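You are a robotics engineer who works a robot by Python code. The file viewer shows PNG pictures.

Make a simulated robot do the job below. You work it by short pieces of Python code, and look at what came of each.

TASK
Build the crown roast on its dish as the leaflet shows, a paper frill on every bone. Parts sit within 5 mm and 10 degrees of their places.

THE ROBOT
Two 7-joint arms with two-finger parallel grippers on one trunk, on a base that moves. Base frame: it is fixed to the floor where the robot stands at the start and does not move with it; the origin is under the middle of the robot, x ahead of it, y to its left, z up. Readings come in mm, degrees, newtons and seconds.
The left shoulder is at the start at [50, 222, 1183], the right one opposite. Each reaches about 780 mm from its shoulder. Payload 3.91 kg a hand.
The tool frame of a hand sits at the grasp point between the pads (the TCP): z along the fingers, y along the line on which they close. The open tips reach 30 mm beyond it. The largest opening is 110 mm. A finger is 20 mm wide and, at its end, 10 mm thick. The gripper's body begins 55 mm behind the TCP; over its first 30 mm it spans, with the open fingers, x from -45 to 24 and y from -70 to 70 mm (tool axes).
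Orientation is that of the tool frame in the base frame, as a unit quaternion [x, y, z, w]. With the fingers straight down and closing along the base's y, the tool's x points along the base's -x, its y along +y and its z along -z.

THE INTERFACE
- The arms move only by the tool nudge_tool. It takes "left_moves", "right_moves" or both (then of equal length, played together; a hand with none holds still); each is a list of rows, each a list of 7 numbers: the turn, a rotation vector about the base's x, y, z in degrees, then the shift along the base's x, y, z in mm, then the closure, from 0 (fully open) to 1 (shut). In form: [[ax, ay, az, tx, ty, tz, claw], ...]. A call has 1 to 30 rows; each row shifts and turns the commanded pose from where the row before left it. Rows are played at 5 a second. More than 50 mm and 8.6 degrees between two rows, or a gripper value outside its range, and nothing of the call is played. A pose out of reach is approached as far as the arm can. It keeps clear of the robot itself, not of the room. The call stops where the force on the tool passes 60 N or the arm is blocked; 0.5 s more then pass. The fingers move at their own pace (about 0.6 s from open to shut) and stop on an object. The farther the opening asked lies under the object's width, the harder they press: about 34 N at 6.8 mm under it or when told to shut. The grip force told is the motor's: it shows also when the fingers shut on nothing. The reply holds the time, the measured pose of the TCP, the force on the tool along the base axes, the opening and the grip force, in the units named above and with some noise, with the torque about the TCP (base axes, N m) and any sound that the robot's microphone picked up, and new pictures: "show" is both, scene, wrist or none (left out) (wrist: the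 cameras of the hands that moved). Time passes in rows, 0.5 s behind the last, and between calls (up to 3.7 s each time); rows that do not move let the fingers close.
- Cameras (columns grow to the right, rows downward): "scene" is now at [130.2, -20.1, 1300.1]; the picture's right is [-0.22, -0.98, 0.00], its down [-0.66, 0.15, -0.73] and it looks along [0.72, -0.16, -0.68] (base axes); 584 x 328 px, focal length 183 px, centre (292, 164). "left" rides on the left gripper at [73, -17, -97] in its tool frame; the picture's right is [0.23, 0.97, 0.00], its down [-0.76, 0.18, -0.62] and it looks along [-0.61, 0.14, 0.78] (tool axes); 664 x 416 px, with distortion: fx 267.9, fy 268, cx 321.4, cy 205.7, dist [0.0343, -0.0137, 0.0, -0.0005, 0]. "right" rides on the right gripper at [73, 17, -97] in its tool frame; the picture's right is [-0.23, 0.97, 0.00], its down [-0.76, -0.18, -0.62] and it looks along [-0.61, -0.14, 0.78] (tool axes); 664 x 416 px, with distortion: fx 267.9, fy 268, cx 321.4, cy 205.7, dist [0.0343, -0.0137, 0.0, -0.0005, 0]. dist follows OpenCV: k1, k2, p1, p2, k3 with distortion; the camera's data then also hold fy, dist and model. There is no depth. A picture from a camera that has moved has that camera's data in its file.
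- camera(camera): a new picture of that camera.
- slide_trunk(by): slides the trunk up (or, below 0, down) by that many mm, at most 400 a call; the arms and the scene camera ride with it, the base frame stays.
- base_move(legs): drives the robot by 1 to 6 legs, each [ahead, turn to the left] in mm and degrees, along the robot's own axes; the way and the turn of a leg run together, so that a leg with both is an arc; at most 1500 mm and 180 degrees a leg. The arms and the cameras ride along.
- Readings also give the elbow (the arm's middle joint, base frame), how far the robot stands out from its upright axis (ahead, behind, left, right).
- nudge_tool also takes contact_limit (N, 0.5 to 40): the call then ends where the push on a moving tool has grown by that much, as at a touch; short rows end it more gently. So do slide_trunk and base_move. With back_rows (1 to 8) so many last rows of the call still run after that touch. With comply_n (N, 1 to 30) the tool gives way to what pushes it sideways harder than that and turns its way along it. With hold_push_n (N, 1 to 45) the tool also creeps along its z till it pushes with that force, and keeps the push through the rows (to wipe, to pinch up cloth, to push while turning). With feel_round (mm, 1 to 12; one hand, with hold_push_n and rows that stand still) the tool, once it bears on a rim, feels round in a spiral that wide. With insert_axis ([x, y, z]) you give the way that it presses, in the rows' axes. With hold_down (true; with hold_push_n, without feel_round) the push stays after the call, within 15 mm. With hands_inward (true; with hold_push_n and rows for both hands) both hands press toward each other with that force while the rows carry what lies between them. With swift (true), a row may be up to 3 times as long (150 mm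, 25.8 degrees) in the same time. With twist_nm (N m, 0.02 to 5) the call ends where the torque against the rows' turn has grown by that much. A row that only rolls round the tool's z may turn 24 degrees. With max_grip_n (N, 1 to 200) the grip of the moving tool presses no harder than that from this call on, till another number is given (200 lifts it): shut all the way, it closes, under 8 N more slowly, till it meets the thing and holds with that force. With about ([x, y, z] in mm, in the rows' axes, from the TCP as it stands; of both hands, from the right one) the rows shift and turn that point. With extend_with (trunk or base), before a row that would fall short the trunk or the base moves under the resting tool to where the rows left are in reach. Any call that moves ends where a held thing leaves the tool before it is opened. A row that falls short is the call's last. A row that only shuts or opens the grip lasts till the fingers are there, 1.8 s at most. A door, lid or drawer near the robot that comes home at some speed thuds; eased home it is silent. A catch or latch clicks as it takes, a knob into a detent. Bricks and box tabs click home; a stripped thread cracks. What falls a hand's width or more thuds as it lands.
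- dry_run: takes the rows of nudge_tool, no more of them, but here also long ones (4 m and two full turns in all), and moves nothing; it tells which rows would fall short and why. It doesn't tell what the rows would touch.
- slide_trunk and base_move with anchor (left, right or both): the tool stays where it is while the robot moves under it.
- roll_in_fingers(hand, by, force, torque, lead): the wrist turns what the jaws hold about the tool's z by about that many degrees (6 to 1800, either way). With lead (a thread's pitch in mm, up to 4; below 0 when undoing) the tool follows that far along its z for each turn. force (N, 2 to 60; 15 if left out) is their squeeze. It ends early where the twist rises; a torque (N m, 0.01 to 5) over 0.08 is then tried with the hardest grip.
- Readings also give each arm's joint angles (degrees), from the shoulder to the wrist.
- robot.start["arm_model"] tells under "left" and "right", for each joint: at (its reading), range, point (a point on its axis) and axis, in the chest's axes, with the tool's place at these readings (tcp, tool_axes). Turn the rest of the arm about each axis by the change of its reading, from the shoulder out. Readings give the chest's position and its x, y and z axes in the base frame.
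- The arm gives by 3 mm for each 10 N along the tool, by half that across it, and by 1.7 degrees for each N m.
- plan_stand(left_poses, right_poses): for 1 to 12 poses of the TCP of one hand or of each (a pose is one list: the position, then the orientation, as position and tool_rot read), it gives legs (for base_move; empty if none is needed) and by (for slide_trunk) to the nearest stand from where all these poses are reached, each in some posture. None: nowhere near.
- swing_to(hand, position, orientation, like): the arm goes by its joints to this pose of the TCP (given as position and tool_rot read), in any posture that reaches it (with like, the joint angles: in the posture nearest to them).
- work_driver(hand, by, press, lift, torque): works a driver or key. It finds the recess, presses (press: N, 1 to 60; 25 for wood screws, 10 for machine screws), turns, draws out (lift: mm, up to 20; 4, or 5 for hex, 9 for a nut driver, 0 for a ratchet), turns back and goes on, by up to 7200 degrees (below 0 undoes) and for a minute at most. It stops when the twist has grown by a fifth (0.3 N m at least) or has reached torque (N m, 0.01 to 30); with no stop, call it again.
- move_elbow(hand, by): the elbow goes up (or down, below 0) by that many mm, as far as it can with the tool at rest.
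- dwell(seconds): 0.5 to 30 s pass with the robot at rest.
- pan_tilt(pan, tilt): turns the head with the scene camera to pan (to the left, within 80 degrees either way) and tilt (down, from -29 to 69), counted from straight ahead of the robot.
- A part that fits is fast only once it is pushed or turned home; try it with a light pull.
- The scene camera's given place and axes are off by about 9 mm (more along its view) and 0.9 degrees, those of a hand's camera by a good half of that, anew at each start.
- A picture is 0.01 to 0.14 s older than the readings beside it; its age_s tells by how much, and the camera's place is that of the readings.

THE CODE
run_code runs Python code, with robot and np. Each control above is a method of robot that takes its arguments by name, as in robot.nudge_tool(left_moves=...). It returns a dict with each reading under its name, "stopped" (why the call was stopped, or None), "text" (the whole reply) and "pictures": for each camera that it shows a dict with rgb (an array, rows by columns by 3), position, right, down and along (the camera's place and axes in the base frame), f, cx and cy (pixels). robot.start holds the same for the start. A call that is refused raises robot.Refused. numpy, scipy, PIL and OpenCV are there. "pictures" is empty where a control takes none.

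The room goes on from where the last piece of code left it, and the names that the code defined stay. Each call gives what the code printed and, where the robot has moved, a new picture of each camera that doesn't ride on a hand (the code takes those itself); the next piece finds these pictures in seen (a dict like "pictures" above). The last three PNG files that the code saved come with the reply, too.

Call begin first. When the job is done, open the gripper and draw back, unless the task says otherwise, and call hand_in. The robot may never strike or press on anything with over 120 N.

Request:
begin()

```text
The code runs in /workdir/runs/start0.
time_s: 0.0
left_position: [403.3, 16.4, 1164.1]
left_tool_rot: [-0.001, 1.0, -0.001, 0.0]
left_force: [0.4, -0.1, -0.6]
left_torque: [0.01, 0.01, 0.02]
left_gripper_width: 110.3
left_grasp_force: 0.0
left_joint angles: [111.5, 16.2, -84.5, 89.8, -69.0, 101.0, -103.3]
left_elbow: [319.9, 283.2, 1293.3]
right_position: [308.2, -349.6, 1204.8]
right_tool_rot: [-0.001, 1.0, 0.0, 0.0]
right_force: [-0.5, 0.4, 0.1]
right_torque: [0.02, 0.03, -0.04]
right_gripper_width: 109.9
right_grasp_force: 0.0
right_joint angles: [-3.2, 112.4, 33.2, 113.0, -56.7, 105.9, -145.0]
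right_elbow: [73.8, -493.7, 1303.4]
trunk travel left (down, up): [-425.0, 57.0]
robot x, y, heading: [0.4, -0.3, 0.1]
stands out: [448.0, 293.0, 345.0, 565.0]
chest position: [0.3, -0.4, 1183.7]
chest axes: [[1.0, 0.0, 0.0], [0.0, 1.0, 0.0], [0.0, 0.0, 1.0]]
head pan, tilt: [-12.6, 42.8]
at 0 s; pictures: scene
```

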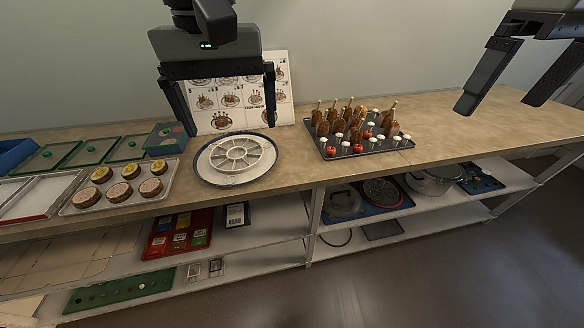

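```python
from PIL import Image
import json
print({k:(v if k not in('pictures',) else None) for k,v in robot.start.items() if k!='text'})
def save(p,name,scale=1):
    im=Image.fromarray(p['rgb'])
    if scale!=1: im=im.resize((int(im.width*scale),int(im.height*scale)),Image.LANCZOS)
    im.save(name)
for c in ['scene','left','right']:
    r=robot.camera(camera=c)
    p=r['pictures'][c]
    print(c,{k:v for k,v in p.items() if k!='rgb'})
    save(p,c+'.png',2)
```

```text
{'stopped': None, 'time_s': 0.0, 'left_position': [403.3, 16.4, 1164.1], 'left_tool_rot': [-0.001, 1.0, -0.001, 0.0], 'left_force': [0.4, -0.1, -0.6], 'left_torque': [0.01, 0.01, 0.02], 'left_gripper_width': 110.3, 'left_grasp_force': 0.0, 'left_joint angles': [111.5, 16.2, -84.5, 89.8, -69.0, 101.0, -103.3], 'left_elbow': [319.9, 283.2, 1293.3], 'right_position': [308.2, -349.6, 1204.8], 'right_tool_rot': [-0.001, 1.0, 0.0, 0.0], 'right_force': [-0.5, 0.4, 0.1], 'right_torque': [0.02, 0.03, -0.04], 'right_gripper_width': 109.9, 'right_grasp_force': 0.0, 'right_joint angles': [-3.2, 112.4, 33.2, 113.0, -56.7, 105.9, -145.0], 'right_elbow': [73.8, -493.7, 1303.4], 'trunk travel left (down, up)': [-425.0, 57.0], 'robot x, y, heading': [0.4, -0.3, 0.1], 'stands out': [448.0, 293.0, 345.0, 565.0], 'chest position': [0.3, -0.4, 1183.7], 'chest axes': [[1.0, 0.0, 0.0], [0.0, 1.0, 0.0], [0.0, 0.0, 1.0]], 'head pan, tilt': [-12.6, 42.8], 'pictures': None, 'arm_model': {'left': {'at': [111.5, 16.2, -84.5, 89.85, -69.01, 101.05, -103.28], 'range': [[-66.0, 170.0], [-23.0, 147.0], [-147.0, 147.0], [2.0, 144.0], [-164.0, 164.0], [-115.0, 115.0], [-172.0, 172.0]], 'point': [[50.0, 157.8, 0.0], [50.0, 222.2, 0.0], [129.8, 247.2, 31.4], [320.4, 286.2, 108.6], [359.0, 203.8, 133.3], [403.2, 16.7, 170.8], [403.2, 16.7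, 115.8]], 'axis': [[0.0, -1.0, 0.0], [-0.3665, 0.0, 0.9304], [-0.8935, -0.2791, -0.3519], [0.3897, -0.092, -0.9163], [-0.2257, 0.9551, -0.1919], [0.9732, 0.23, -0.0001], [0.0, 0.0003, 1.0]], 'slides': [False, False, False, False, False, False, False], 'tcp': [403.2, 16.7, -19.2], 'tool_axes': [[-1.0, -0.0003, 0.0], [-0.0003, 1.0, -0.0003], [0.0, -0.0003, -1.0]]}, 'right': {'at': [-3.23, 112.36, 33.19, 113.0, -56.66, 105.86, -144.98], 'range': [[-66.0, 170.0], [-23.0, 147.0], [-147.0, 147.0], [2.0, 144.0], [-164.0, 164.0], [-115.0, 115.0], [-172.0, 172.0]], 'point': [[50.0, -157.8, 0.0], [50.0, -222.2, 0.0], [51.9, -304.8, 33.9], [73.7, -493.3, 122.2], [153.3, -457.7, 158.0], [307.5, -349.4, 211.5], [307.5, -349.4, 156.5]], 'axis': [[0.0, -1.0, 0.0], [-0.9984, 0.0, 0.0563], [0.0214, -0.9248, 0.3798], [-0.5029, 0.3184, 0.8036], [0.787, 0.5531, 0.2734], [-0.575, 0.8182, 0.0], [0.0, 0.0001, -1.0]], 'slides': [False, False, False, False, False, False, False], 'tcp': [307.5, -349.4, 21.5], 'tool_axes': [[-1.0, -0.0014, 0.0], [-0.0014, 1.0, 0.0001], [0.0, 0.0001, -1.0]]}}}
scene {'position': array([ 130.2,  -20.1, 1300.1]), 'right': array([-0.2176, -0.976 ,  0.    ]), 'down': array([-0.6627,  0.1477, -0.7342]), 'along': array([ 0.7166, -0.1598, -0.6789]), 'f': 182.6, 'cx': 292.0, 'cy': 164.0, 'age_s': 0.082}
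left {'position': array([ 3.3130e+02, -1.0000e-01,  1.2609e+03]), 'right': array([-2.271e-01,  9.739e-01, -5.000e-04]), 'down': array([0.7624, 0.1781, 0.6221]), 'along': array([ 0.6059,  0.1409, -0.7829]), 'f': 267.9, 'cx': 321.4, 'cy': 205.7, 'fy': 268.0, 'dist': array([ 0.0343, -0.0137,  0.    , -0.0005,  0.    ]), 'model': 'radial', 'age_s': 0.09}
right {'position': array([ 234.8, -332.6, 1301.6]), 'right': array([ 2.254e-01,  9.743e-01, -1.000e-04]), 'down': array([ 0.7624, -0.1764,  0.6226]), 'along': array([ 0.6065, -0.1404, -0.7825]), 'f': 267.9, 'cx': 321.4, 'cy': 205.7, 'fy': 268.0, 'dist': array([ 0.0343, -0.0137,  0.    , -0.0005,  0.    ]), 'model': 'radial', 'age_s': 0.089}
at 0 s; pictures: scene.png, left.png, right.png
```

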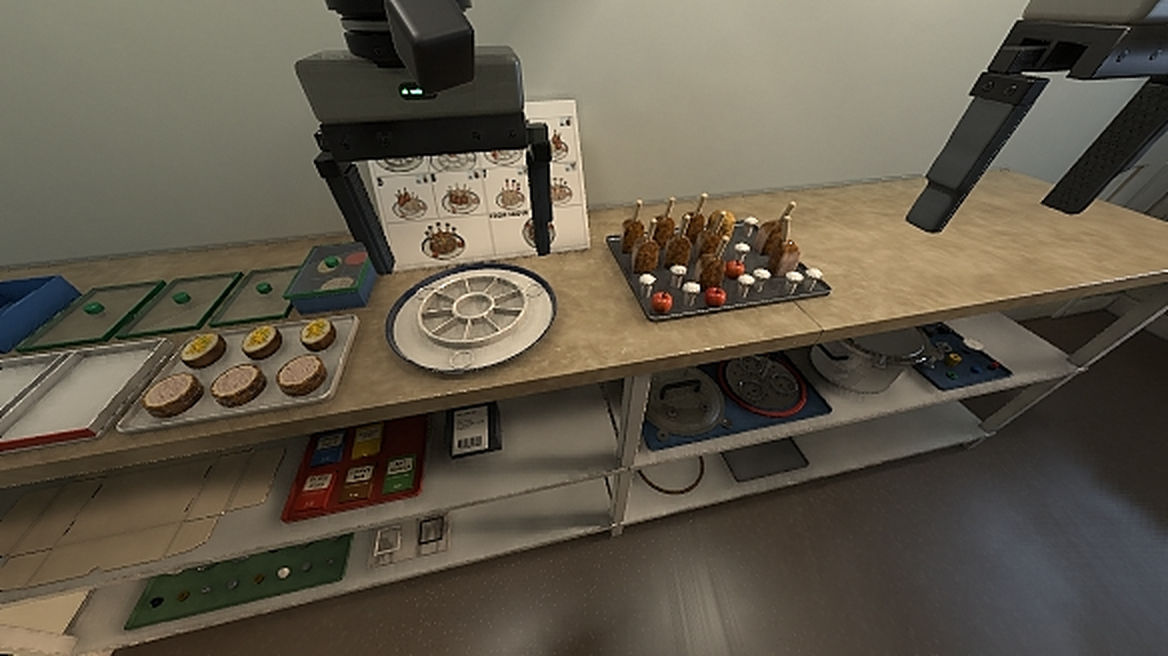

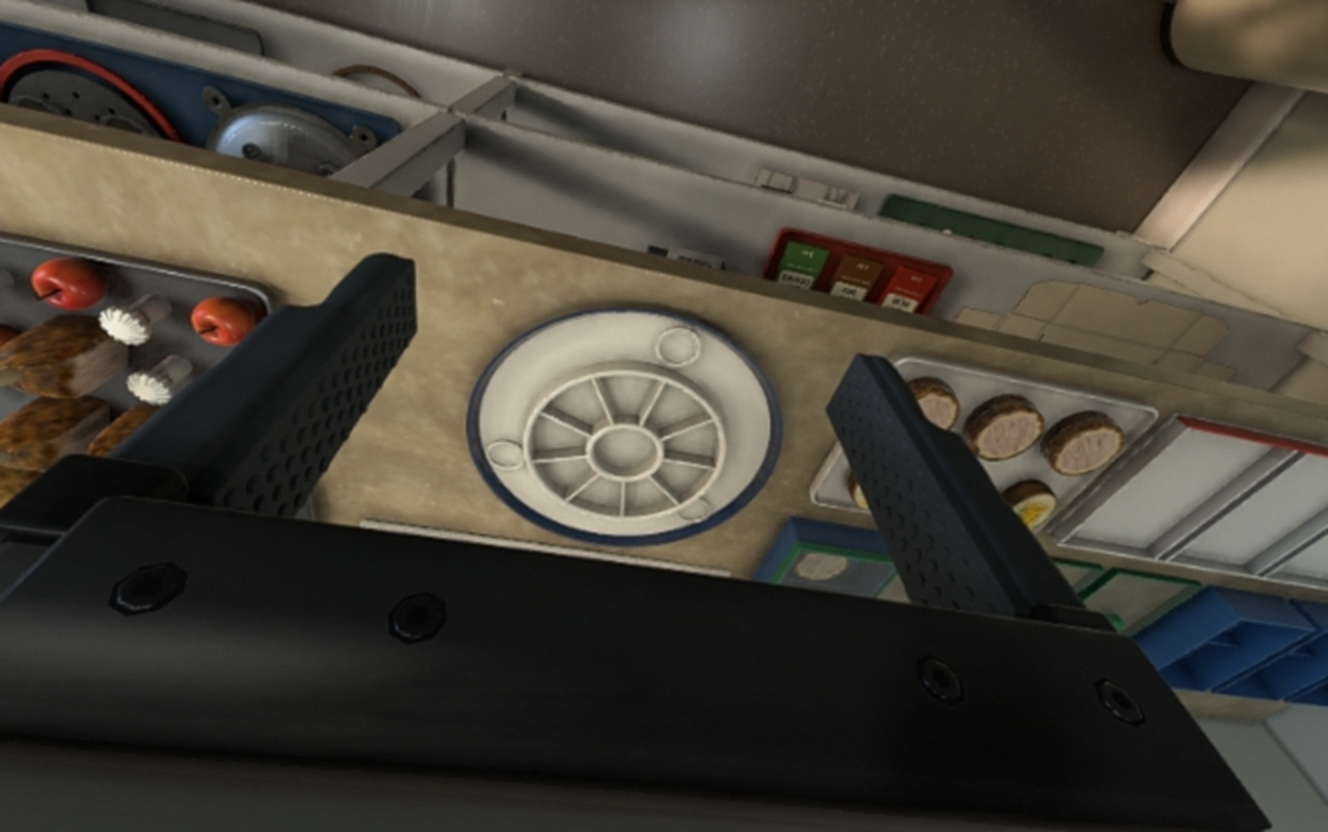

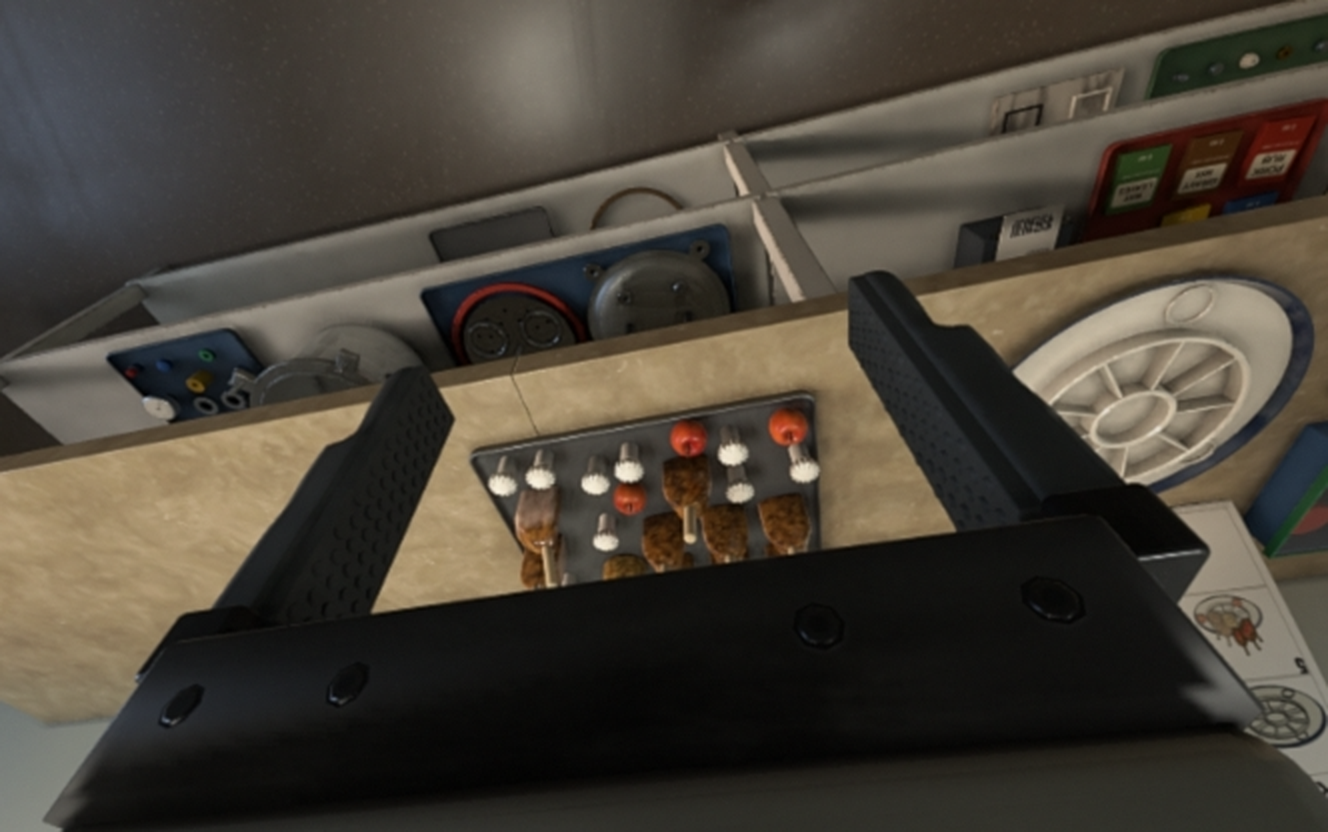

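```python
import cv2
from scipy.spatial.transform import Rotation as Rot
def ray(p,u,v):
    if 'dist' in p:
        K=np.array([[p['f'],0,p['cx']],[0,p['fy'],p['cy']],[0,0,1]])
        x,y=cv2.undistortPoints(np.array([[[u,v]]],float),K,np.array(p['dist']))[0,0]
    else:
        x=(u-p['cx'])/p['f'];y=(v-p['cy'])/p['f']
    d=np.array(p['along'])+x*np.array(p['right'])+y*np.array(p['down'])
    return np.array(p['position'],float),d/np.linalg.norm(d)
def proj(p,X):
    X=np.atleast_2d(np.array(X,float))-p['position']
    c=np.stack([X@p['right'],X@p['down'],X@p['along']],1)
    if 'dist' in p:
        K=np.array([[p['f'],0,p['cx']],[0,p['fy'],p['cy']],[0,0,1]])
        return cv2.projectPoints(c,np.zeros(3),np.zeros(3),K,np.array(p['dist']))[0][:,0]
    return np.stack([p['cx']+p['f']*c[:,0]/c[:,2],p['cy']+p['f']*c[:,1]/c[:,2]],1)
def onz(p,u,v,z):
    o,d=ray(p,u,v);return o+d*(z-o[2])/d[2]
def tri(obs):
    A=np.zeros((3,3));b=np.zeros(3);rs=[]
    for p,u,v in obs:
        o,d=ray(p,u,v);M=np.eye(3)-np.outer(d,d);A+=M;b+=M@o;rs.append((o,M))
    X=np.linalg.solve(A,b)
    return X,[round(float(np.linalg.norm(M@(X-o))),1) for o,M in rs]
def cam(c): return robot.camera(camera=c)['pictures'][c]
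S,L,R=cam('scene'),cam('left'),cam('right')
np.set_printoptions(precision=1,suppress=True)
print('dish',tri([(S,236,153),(L,312.5,222.5),(R,567,208)]))
print('ring near',tri([(S,230,179.5),(L,339,173),(R,595,151.5)]))
print('apple',tri([(S,330.5,151),(L,112,160),(R,394,213)]))
print('apple2',tri([(S,357.5,148),(L,35,141),(R,344,219)]))
for n,(u,v) in dict(leafBL=(392/2,270/2),leafBR=(590/2,249/2),trayFL=(650/2,321/2),trayFR=(832/2,292/2),trayBL=(607/2,238/2),edge=(300,182),edge2=(100,220),wall=(300,104)).items():
    print(n,onz(S,u,v,850),onz(S,u,v,880))
```

```text
dish (array([671.1,  63.1, 882.6]), [2.6, 3.4, 2.5])
ring near (array([561.5,  86.2, 865.2]), [1.8, 1.9, 1.1])
apple (array([ 606.5, -268.9,  886.3]), [1.5, 0.4, 1.2])
apple2 (array([ 597.8, -369.7,  888.4]), [1.1, 0.9, 1.3])
leafBL [879.6 243.9 850. ] [829.7 226.3 880. ]
leafBR [ 871.4 -199.9  850. ] [ 822.  -187.9  880. ]
trayFL [ 597.3 -249.6  850. ] [ 566.2 -234.3  880. ]
trayFR [ 600.8 -641.3  850. ] [ 569.4 -599.9  880. ]
trayBL [ 913.2 -253.   850. ] [ 861.  -237.5  880. ]
edge [ 514.7 -132.7  850. ] [ 489.1 -125.2  880. ]
edge2 [499.7 433.8 850. ] [475.1 403.6 880. ]
wall [1081.3 -278.3  850. ] [1017.9 -261.1  880. ]
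at 0 s; pictures: none, as the robot has not moved
```

```python
state={}
def upd(r):
    for k in r:
        if k.startswith('left_') or k.startswith('right_') or k in('time_s','chest position','robot x, y, heading'): state[k]=r[k]
    return r
upd(robot.start)
claw={'left':0.0,'right':0.0}
def pose(h): return np.array(state[h+'_position'],float),Rot.from_quat(state[h+'_tool_rot'])
RD=Rot.from_quat([0,1,0,0])
def ori(yaw=0,pitch=0,roll=0):
    # fingers down; pitch>0 tilts fingers toward the heading; yaw about base z
    return Rot.from_euler('z',yaw,degrees=True)*Rot.from_euler('x',roll,degrees=True)*Rot.from_euler('y',-pitch,degrees=True)*RD
def rows_between(p0,R0,p1,R1,c,step=40,astep=7.5):
    d=np.array(p1,float)-p0; rv=(R1*R0.inv()).as_rotvec(degrees=True)
    n=max(1,int(np.ceil(max(np.linalg.norm(d)/step,np.linalg.norm(rv)/astep))))
    return [[*map(float,rv/n),*map(float,d/n),float(c)] for _ in range(n)]
def rep(r,h):
    print(h,'t',r['time_s'],'pos',r[h+'_position'],'q',r[h+'_tool_rot'],'F',r[h+'_force'],'w',r[h+'_gripper_width'],'g',r[h+'_grasp_force'],'stop',r['stopped'])
def play(h,rows,verbose=True,**kw):
    r=None
    for i in range(0,len(rows),30):
        r=upd(robot.nudge_tool(**{h+'_moves':rows[i:i+30]},**kw))
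        if r['stopped']: break
    if verbose or r['stopped']: rep(r,h)
    return r
def goto(h,p=None,R=None,c=None,step=40,astep=7.5,verbose=True,**kw):
    p0,R0=pose(h)
    if p is None:p=p0
    if R is None:R=R0
    if c is not None: claw[h]=c
    return play(h,rows_between(p0,R0,p,R,claw[h],step,astep),verbose,**kw)
def dry(h,p,R):
    p0,R0=pose(h)
    return robot.dry_run(**{h+'_moves':rows_between(p0,R0,p,R,claw[h],60,12)[:30]})['text']
print(dry('left',[700,37,1100],ori(0,48)))
r=goto('left',[700,37,1100],ori(0,48))
print(r['text'])
L=cam('left')
Image.fromarray(L['rgb'][::-1,::-1]).resize((1328,832),Image.LANCZOS).save('l.png')
```

```text
every row is in reach
left t 2.1 pos [702.4, 37.5, 1103.1] q [0.0, 0.914, 0.001, 0.405] F [-0.6, -0.3, 0.4] w 110.3 g 0.1 stop None
time_s: 2.1
left_position: [702.4, 37.5, 1103.1]
left_tool_rot: [0.0, 0.914, 0.001, 0.405]
left_force: [-0.6, -0.3, 0.4]
left_torque: [0.01, -0.02, 0.04]
left_gripper_width: 110.3
left_grasp_force: 0.1
left_joint angles: [99.4, 5.0, -98.9, 51.0, -115.9, 58.5, -123.4]
left_elbow: [346.7, 226.1, 1226.4]
right_position: [308.1, -349.6, 1204.8]
right_tool_rot: [-0.001, 1.0, 0.0, 0.0]
right_force: [0.7, -0.6, 0.2]
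right_torque: [0.0, 0.01, -0.05]
right_gripper_width: 109.9
right_grasp_force: 0.0
right_joint angles: [-3.2, 112.4, 33.2, 113.0, -56.7, 105.9, -145.0]
right_elbow: [73.8, -493.7, 1303.4]
left joints allow a turn about the tool's z of: [50.0, -310.0]
trunk travel left (down, up): [-425.0, 57.0]
robot x, y, heading: [0.4, -0.3, 0.1]
stands out: [731.0, 293.0, 296.0, 565.0]
chest position: [0.2, -0.4, 1183.7]
chest axes: [[1.0, 0.0, 0.0001], [0.0, 1.0, 0.0], [-0.0001, 0.0, 1.0]]
head pan, tilt: [-12.6, 42.8]
at 2 s; pictures: scene, l.png
```

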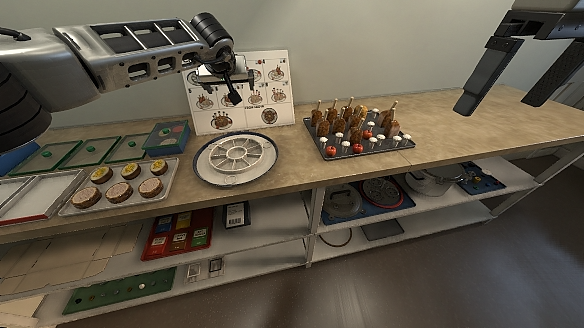

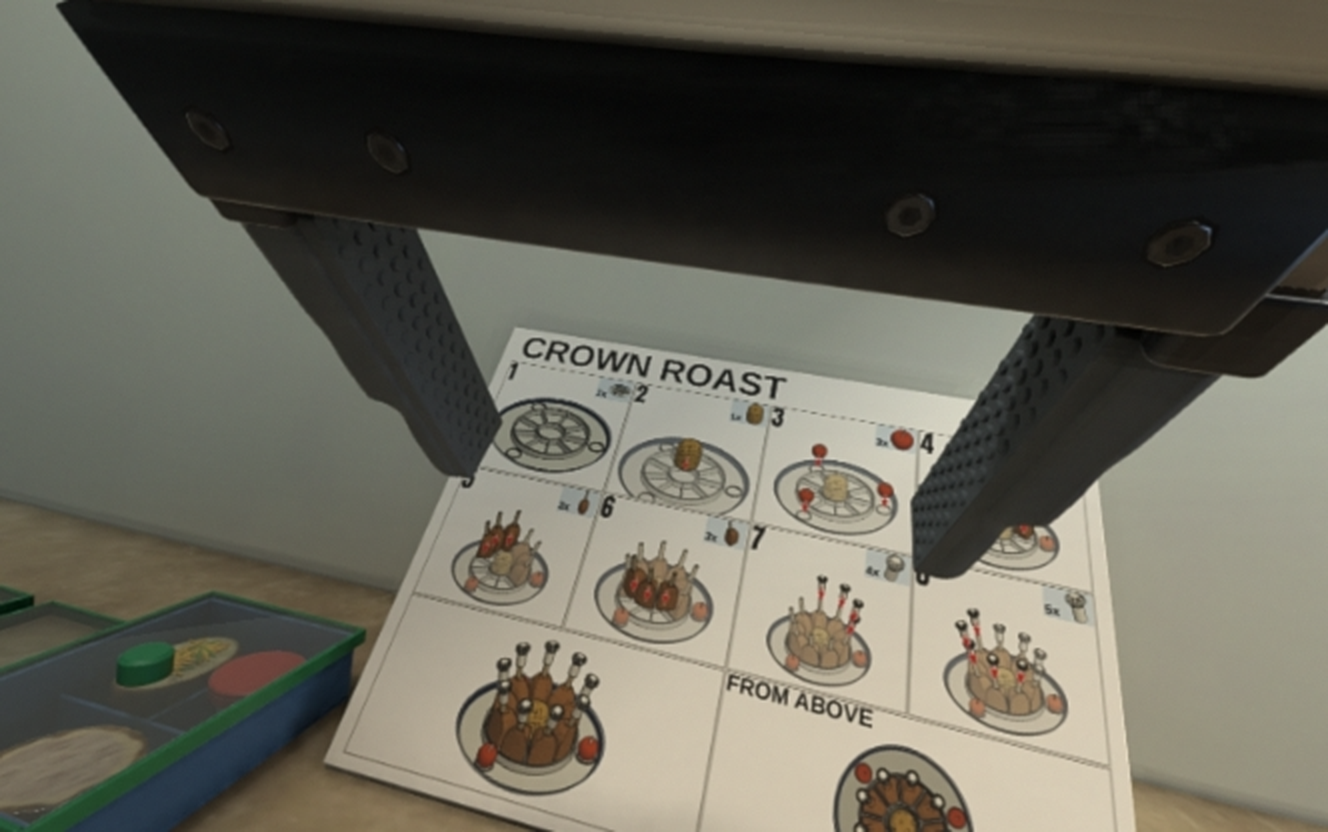

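```python
L0=L
def f2(u,v,s=2): # from flipped, scaled picture
    return 663-((u+0.5)/s-0.5),415-((v+0.5)/s-0.5)
r=goto('left',[700,-60,1070],ori(0,42))
L1=cam('left')
Image.fromarray(L1['rgb'][::-1,::-1]).resize((1328,832),Image.LANCZOS).save('l.png')
S=cam('scene'); Image.fromarray(S['rgb'][30:200,150:440]).resize((1450,850),Image.LANCZOS).save('s.png')
```

```text
left t 3.5 pos [700.1, -48.5, 1070.6] q [0.0, 0.93, 0.002, 0.367] F [0.5, -0.8, -0.1] w 110.3 g 0.0 stop None
at 3 s; pictures: scene, l.png, s.png
```

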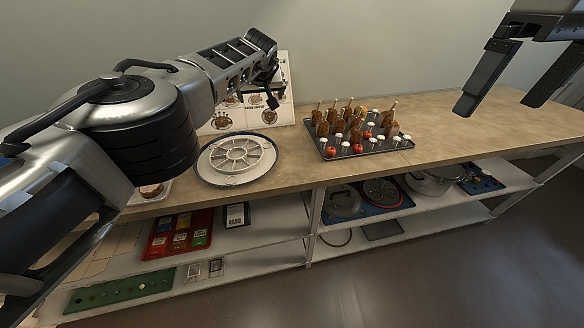

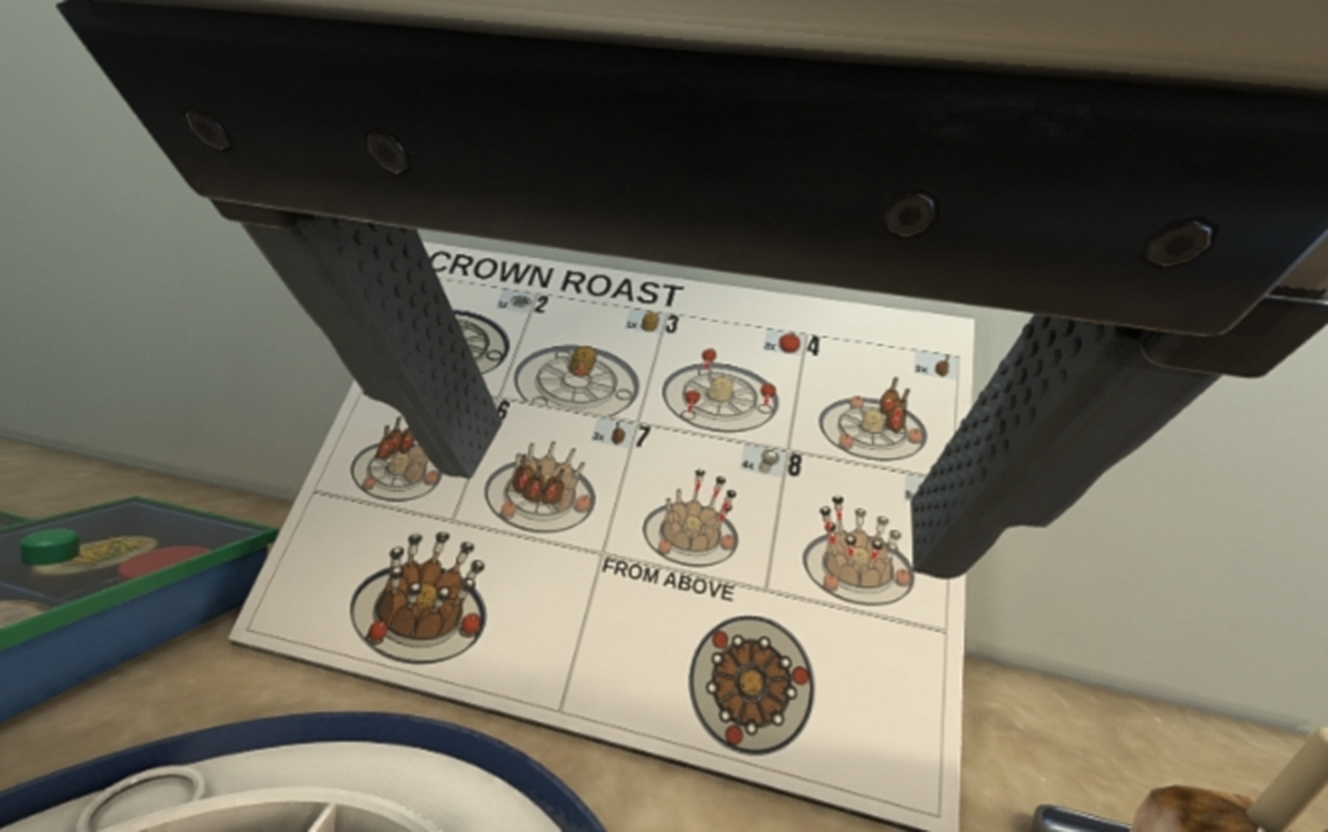

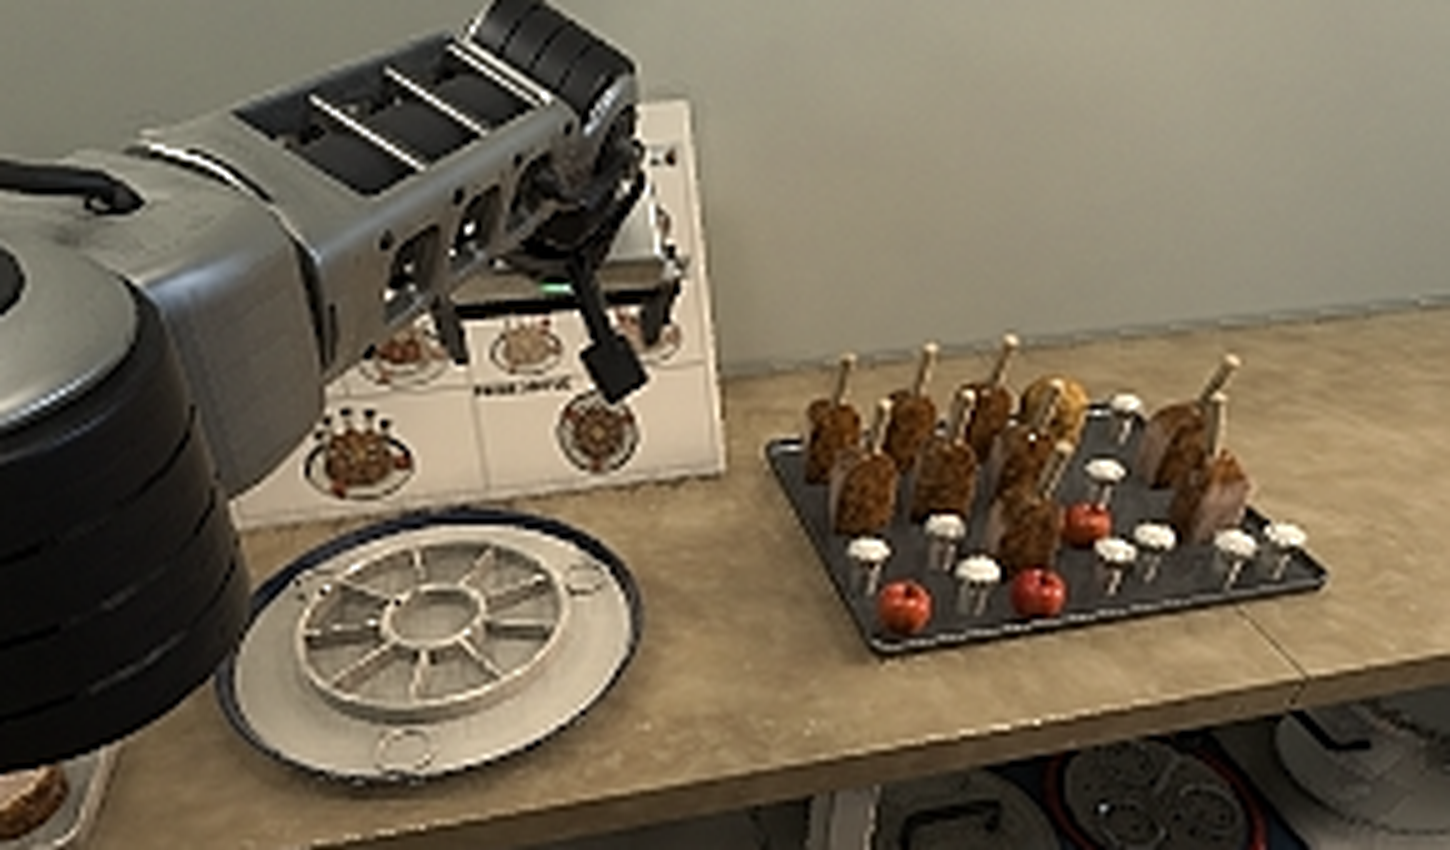

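```python
print(r['text'])
S0=robot.start['pictures']['scene']
pts=[]
for a,b in [((326,765),(229,641)),((726,669),(602,553)),((414,595),(314,492)),((770,405),(666,312)),((908,712),(768,589)),((819,451),(709,355))]:
    X,e=tri([(L0,*f2(*a)),(L1,*f2(*b))]);print(X,e);pts.append(X)
print(tri([(S,150+688/5,30+100/5),(L1,*f2(974,319))]))
print(tri([(S,150+726/5,30+474/5),(L1,*f2(958,832))]))
```

```text
time_s: 3.5
left_position: [700.1, -48.5, 1070.6]
left_tool_rot: [0.0, 0.93, 0.002, 0.367]
left_force: [0.5, -0.8, -0.1]
left_torque: [-0.01, 0.04, -0.02]
left_gripper_width: 110.3
left_grasp_force: 0.0
left_joint angles: [93.3, -23.1, -96.1, 8.9, -108.2, 56.3, -140.5]
left_elbow: [317.6, 90.0, 1198.1]
left hand out of reach, approached as far as the arm can: row 3 (row 3: joint 2 at its end (1 is at the shoulder); short by 13.0 mm and 1.0 degrees)
right_position: [308.1, -349.7, 1204.6]
right_tool_rot: [-0.001, 1.0, 0.0, 0.0]
right_force: [0.7, 0.5, 0.3]
right_torque: [-0.02, -0.02, 0.04]
right_gripper_width: 109.9
right_grasp_force: 0.0
right_joint angles: [-3.3, 112.2, 33.1, 113.2, -56.8, 105.7, -144.9]
right_elbow: [74.7, -493.9, 1305.6]
left joints allow a turn about the tool's z of: [30.0, -310.0]
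trunk travel left (down, up): [-425.0, 57.0]
robot x, y, heading: [0.4, -0.3, 0.1]
stands out: [728.0, 293.0, 293.0, 565.0]
chest position: [-0.3, -1.4, 1184.3]
chest axes: [[1.0, 0.0, 0.0001], [0.0, 1.0, 0.0002], [-0.0001, -0.0002, 1.0]]
head pan, tilt: [-12.6, 42.8]
[832.3 218.5 875.2] [0.3, 0.3]
[880.4  16.6 954.9] [0.4, 0.4]
[877.3 210.4 955.1] [0.8, 0.8]
[ 970.    18.  1105.1] [0.8, 0.8]
[887.1 -84.6 953. ] [0.1, 0.1]
[ 955.5  -19.8 1080.2] [0.6, 0.6]
(array([ 995.3, -195. , 1133.3]), [0.7, 0.7])
(array([ 849.7, -196.6,  864. ]), [1.2, 1.2])
at 3 s; pictures: none, as the robot has not moved
```

```python
r=goto('left',[600,130,1130],ori(0,42))
r=upd(robot.base_move(legs=[[130,0]]));print(r['text'])
P=np.array(pts+[[995.3,-195,1133.3],[849.7,-196.6,864]])
c0=P.mean(0);n=np.linalg.svd(P-c0)[2][2];n=n*np.sign(n[2]);print(c0,n*100,(P-c0)@n)
ex=np.cross([0,0,1],n);ex/=np.linalg.norm(ex); ey=np.cross(n,ex)
print(ex,ey)
```

```text
left t 5.5 pos [597.4, 130.4, 1131.2] q [0.002, 0.933, -0.001, 0.361] F [-0.9, -0.3, 0.4] w 110.3 g 0.1 stop None
time_s: 7.0
left_position: [730.4, 129.8, 1131.0]
left_tool_rot: [0.002, 0.934, -0.001, 0.358]
left_force: [0.6, -1.0, 0.1]
left_torque: [0.0, 0.02, 0.03]
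left_gripper_width: 110.3
left_grasp_force: 0.1
left_joint angles: [104.4, 32.7, -93.9, 91.1, -114.5, 72.2, -117.0]
left_elbow: [434.1, 369.3, 1249.1]
right_position: [437.7, -350.0, 1204.1]
right_tool_rot: [0.0, 1.0, 0.0, 0.0]
right_force: [-0.6, 0.2, 0.8]
right_torque: [-0.02, -0.01, -0.02]
right_gripper_width: 109.9
right_grasp_force: 0.0
right_joint angles: [-3.3, 112.0, 33.0, 113.4, -57.0, 105.6, -144.8]
right_elbow: [203.3, -493.7, 1306.3]
trunk travel left (down, up): [-428.0, 55.0]
robot x, y, heading: [132.8, 4.4, -0.2]
stands out: [626.0, 293.0, 429.0, 566.0]
chest position: [131.0, -0.2, 1185.7]
chest axes: [[1.0, -0.0013, -0.0004], [0.0013, 1.0, 0.0], [0.0004, 0.0, 1.0]]
head pan, tilt: [-12.6, 42.8]
[906.   -4.1 990.1] [-87.6  -4.5  48.1] [-0.9  4.5 -1.5 -1.7  2.3  0.7 -0.7 -2.7]
[ 0.1 -1.   0. ] [0.5 0.  0.9]
at 7 s; pictures: scene
```

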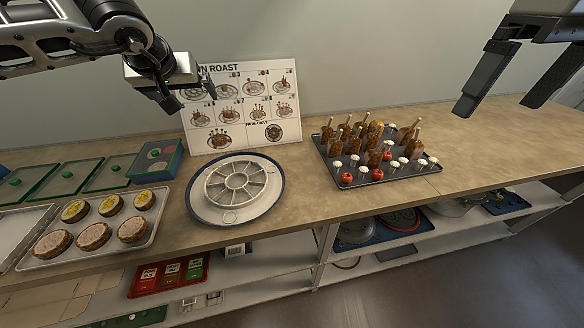

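```python
CAMOFF={'left':np.array([73,-17,-97.]),'right':np.array([73,17,-97.])}
def look_pose(h,T,D,R,ang=20):
    d=np.array([-np.sin(np.radians(ang)),0.10*(1 if h=='left' else -1),np.cos(np.radians(ang))]);d/=np.linalg.norm(d)
    C=np.array(T,float)-D*R.apply(d)
    return C-R.apply(CAMOFF[h])
def rect(p,O,ex,ey,w,hh,s):
    a,b=np.meshgrid((np.arange(int(w*s))/s-w/2),-(np.arange(int(hh*s))/s-hh/2))
    X=np.array(O)+a[...,None]*ex+b[...,None]*ey
    uv=proj(p,X.reshape(-1,3)).reshape(*a.shape,2).astype(np.float32)
    return cv2.remap(p['rgb'],uv[...,0],uv[...,1],cv2.INTER_CUBIC)
leaf={}
Rl=ori(0,42)
for name,(a,b) in dict(A=(-120,65),B=(-20,65),C=(80,65)).items():
    T=c0+a*ex+b*ey
    p=look_pose('left',T,190,Rl);print(p)
    r=goto('left',p,Rl)
    leaf[name]=cam('left')
    Image.fromarray(rect(leaf[name],T-10*ey,ex,ey,240,200,5)).save(name+'.png')
```

```text
[ 883.2  115.5 1112.6]
left t 8.4 pos [878.4, 115.2, 1114.4] q [0.002, 0.934, -0.002, 0.358] F [-0.1, 0.0, -0.5] w 110.3 g 0.1 stop None
[ 888.4   15.6 1112.6]
left t 9.3 pos [879.3, 102.3, 1114.1] q [0.001, 0.933, -0.001, 0.359] F [-0.1, 0.3, -0.2] w 110.3 g 0.2 stop None
[ 893.5  -84.3 1112.6]
left t 9.7 pos [878.7, 99.3, 1112.7] q [0.001, 0.933, -0.001, 0.359] F [-0.2, -0.4, -0.7] w 110.3 g 0.1 stop None
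at 10 s; pictures: scene, A.png, B.png, C.png
```

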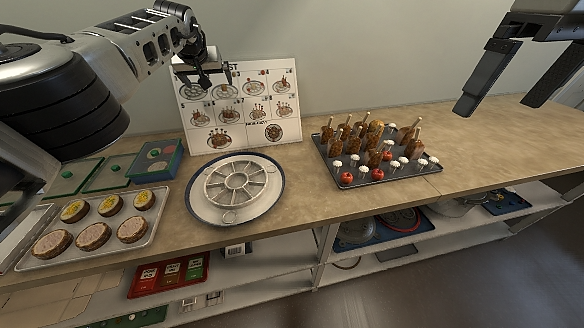

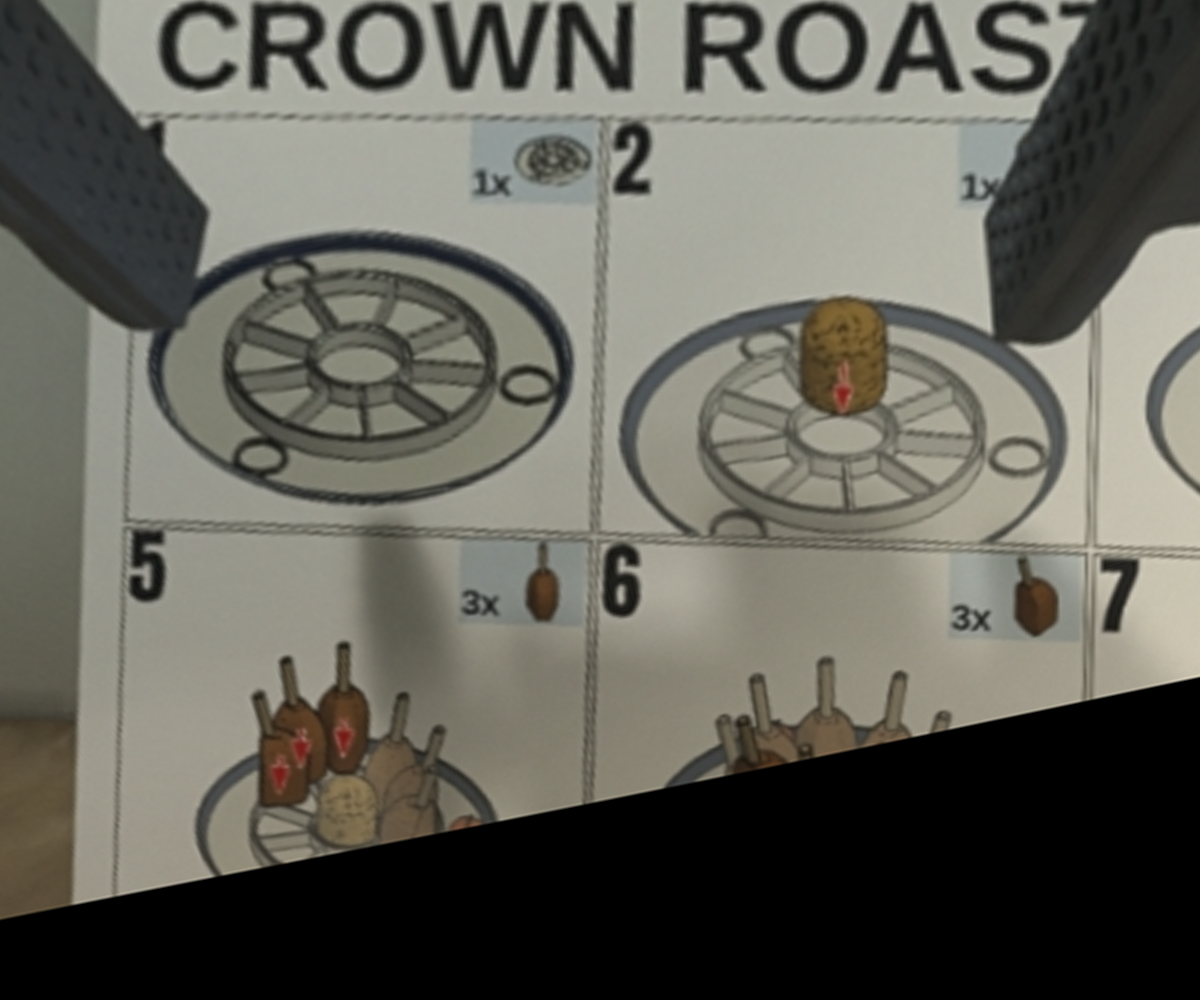

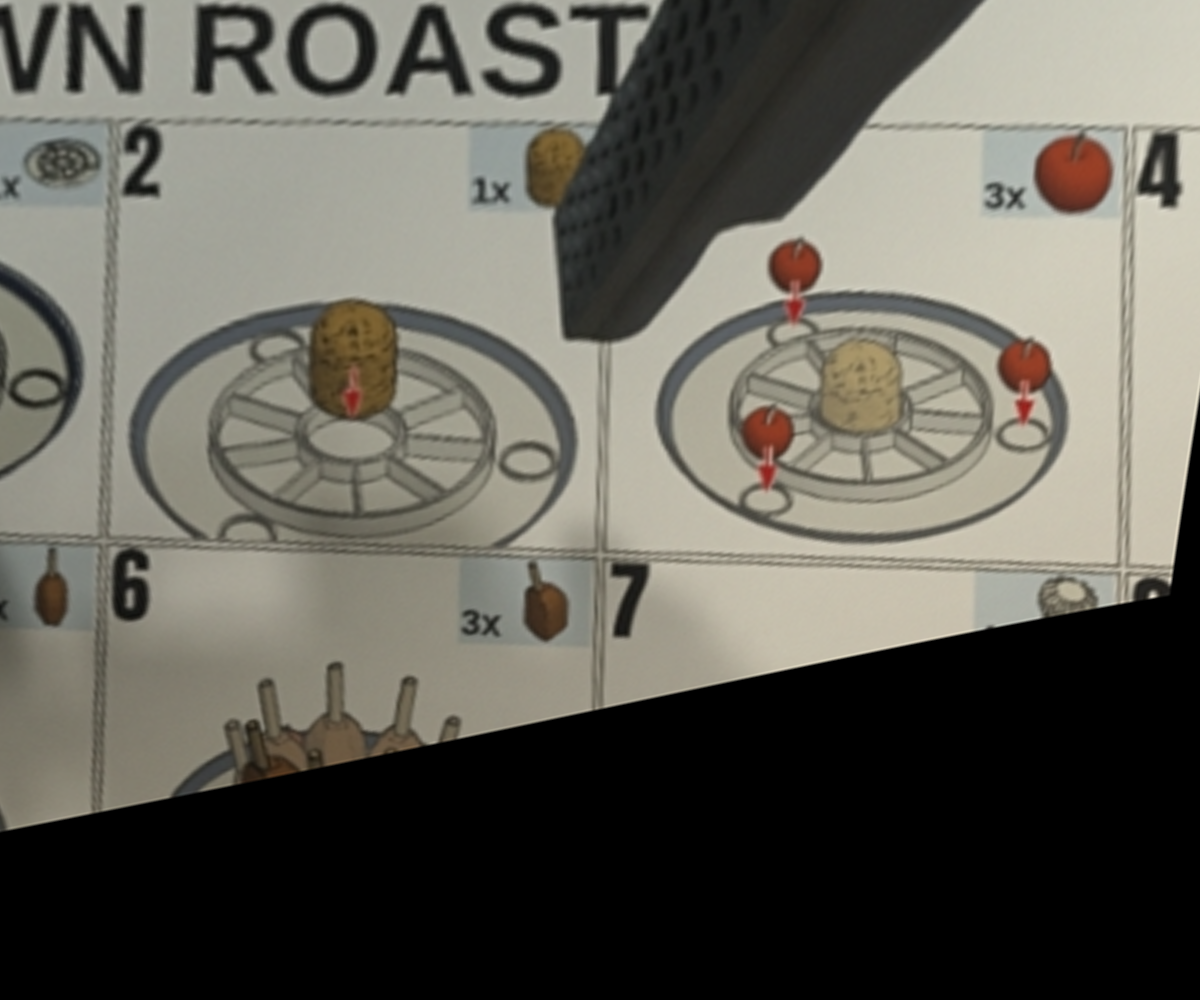

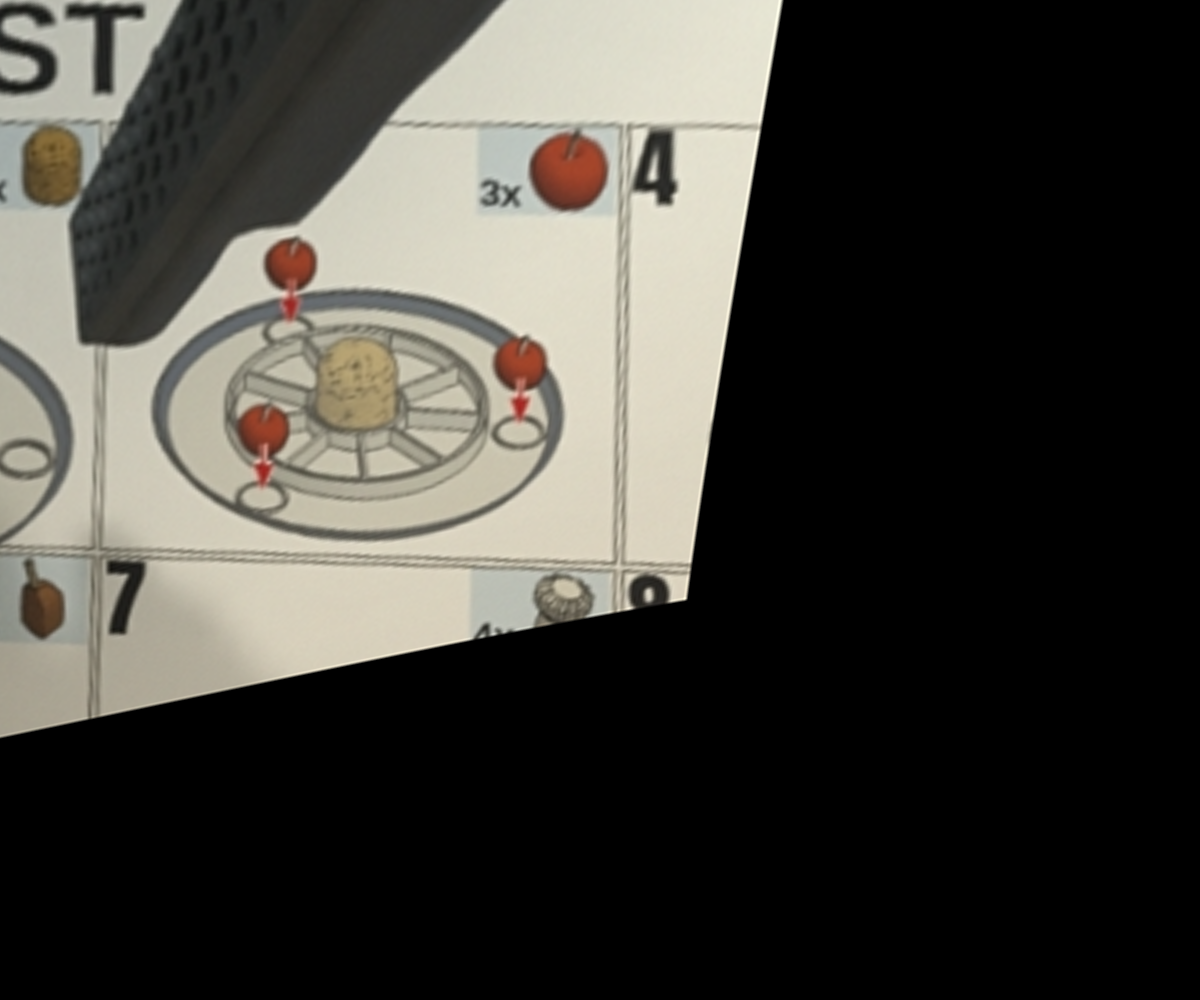

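```python
def rep(r,h):
    print(h,'t',r['time_s'],'pos',r[h+'_position'],'q',r[h+'_tool_rot'],'F',r[h+'_force'],'w',r[h+'_gripper_width'],'g',r[h+'_grasp_force'],'stop',r['stopped'])
def notes(r):
    keys=('time_s','left_','right_','trunk travel','robot x','stands out','chest','head pan','left joints allow','right joints allow')
    for l in r['text'].split('\n'):
        if not l.startswith(keys): print('  NOTE:',l)
def play(h,rows,verbose=True,**kw):
    r=None
    for i in range(0,len(rows),30):
        r=upd(robot.nudge_tool(**{h+'_moves':rows[i:i+30]},**kw))
        notes(r)
        if r['stopped']: break
    if verbose or r['stopped']: rep(r,h)
    return r
for name,(a,b) in dict(A=(-115,-20),B=(-115,-85)).items():
    T=c0+a*ex+b*ey
    p=look_pose('left',T,200,Rl,26);print(p)
    r=goto('left',p,Rl)
    leaf[name+'2']=cam('left')
    Image.fromarray(rect(leaf[name+'2'],T-10*ey,ex,ey,240,160,5)).save(name+'.png')
r=goto('left',[600,330,1150],ori(0,20))
T=c0+95*ex+35*ey
p=look_pose('right',T,215,Rl,26);print(p,dry('right',p,Rl))
```

```text
[ 825.1  107.4 1023.9]
left t 11.2 pos [822.7, 104.1, 1026.7] q [-0.002, 0.933, 0.0, 0.361] F [0.4, -0.8, -0.1] w 110.3 g 0.0 stop None
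[793.8 105.8 966.9]
left t 12.0 pos [794.4, 106.3, 963.7] q [-0.001, 0.934, 0.001, 0.356] F [-0.3, 0.1, -0.2] w 110.3 g 0.0 stop None
left t 14.3 pos [602.3, 331.7, 1150.2] q [0.001, 0.985, 0.0, 0.174] F [-0.3, 0.3, 0.2] w 110.3 g 0.1 stop None
[ 848.5  -93.7 1077.7] right hand would fall short: row 7, 8, 9 (row 7: joint 1, 2 at its end (1 is at the shoulder); short by 41.0 mm and 3.0 degrees; another posture of the arm reaches the last pose; with extend_with the robot looks for a place from which the rows are in reach)
at 14 s; pictures: scene, A.png, B.png
```

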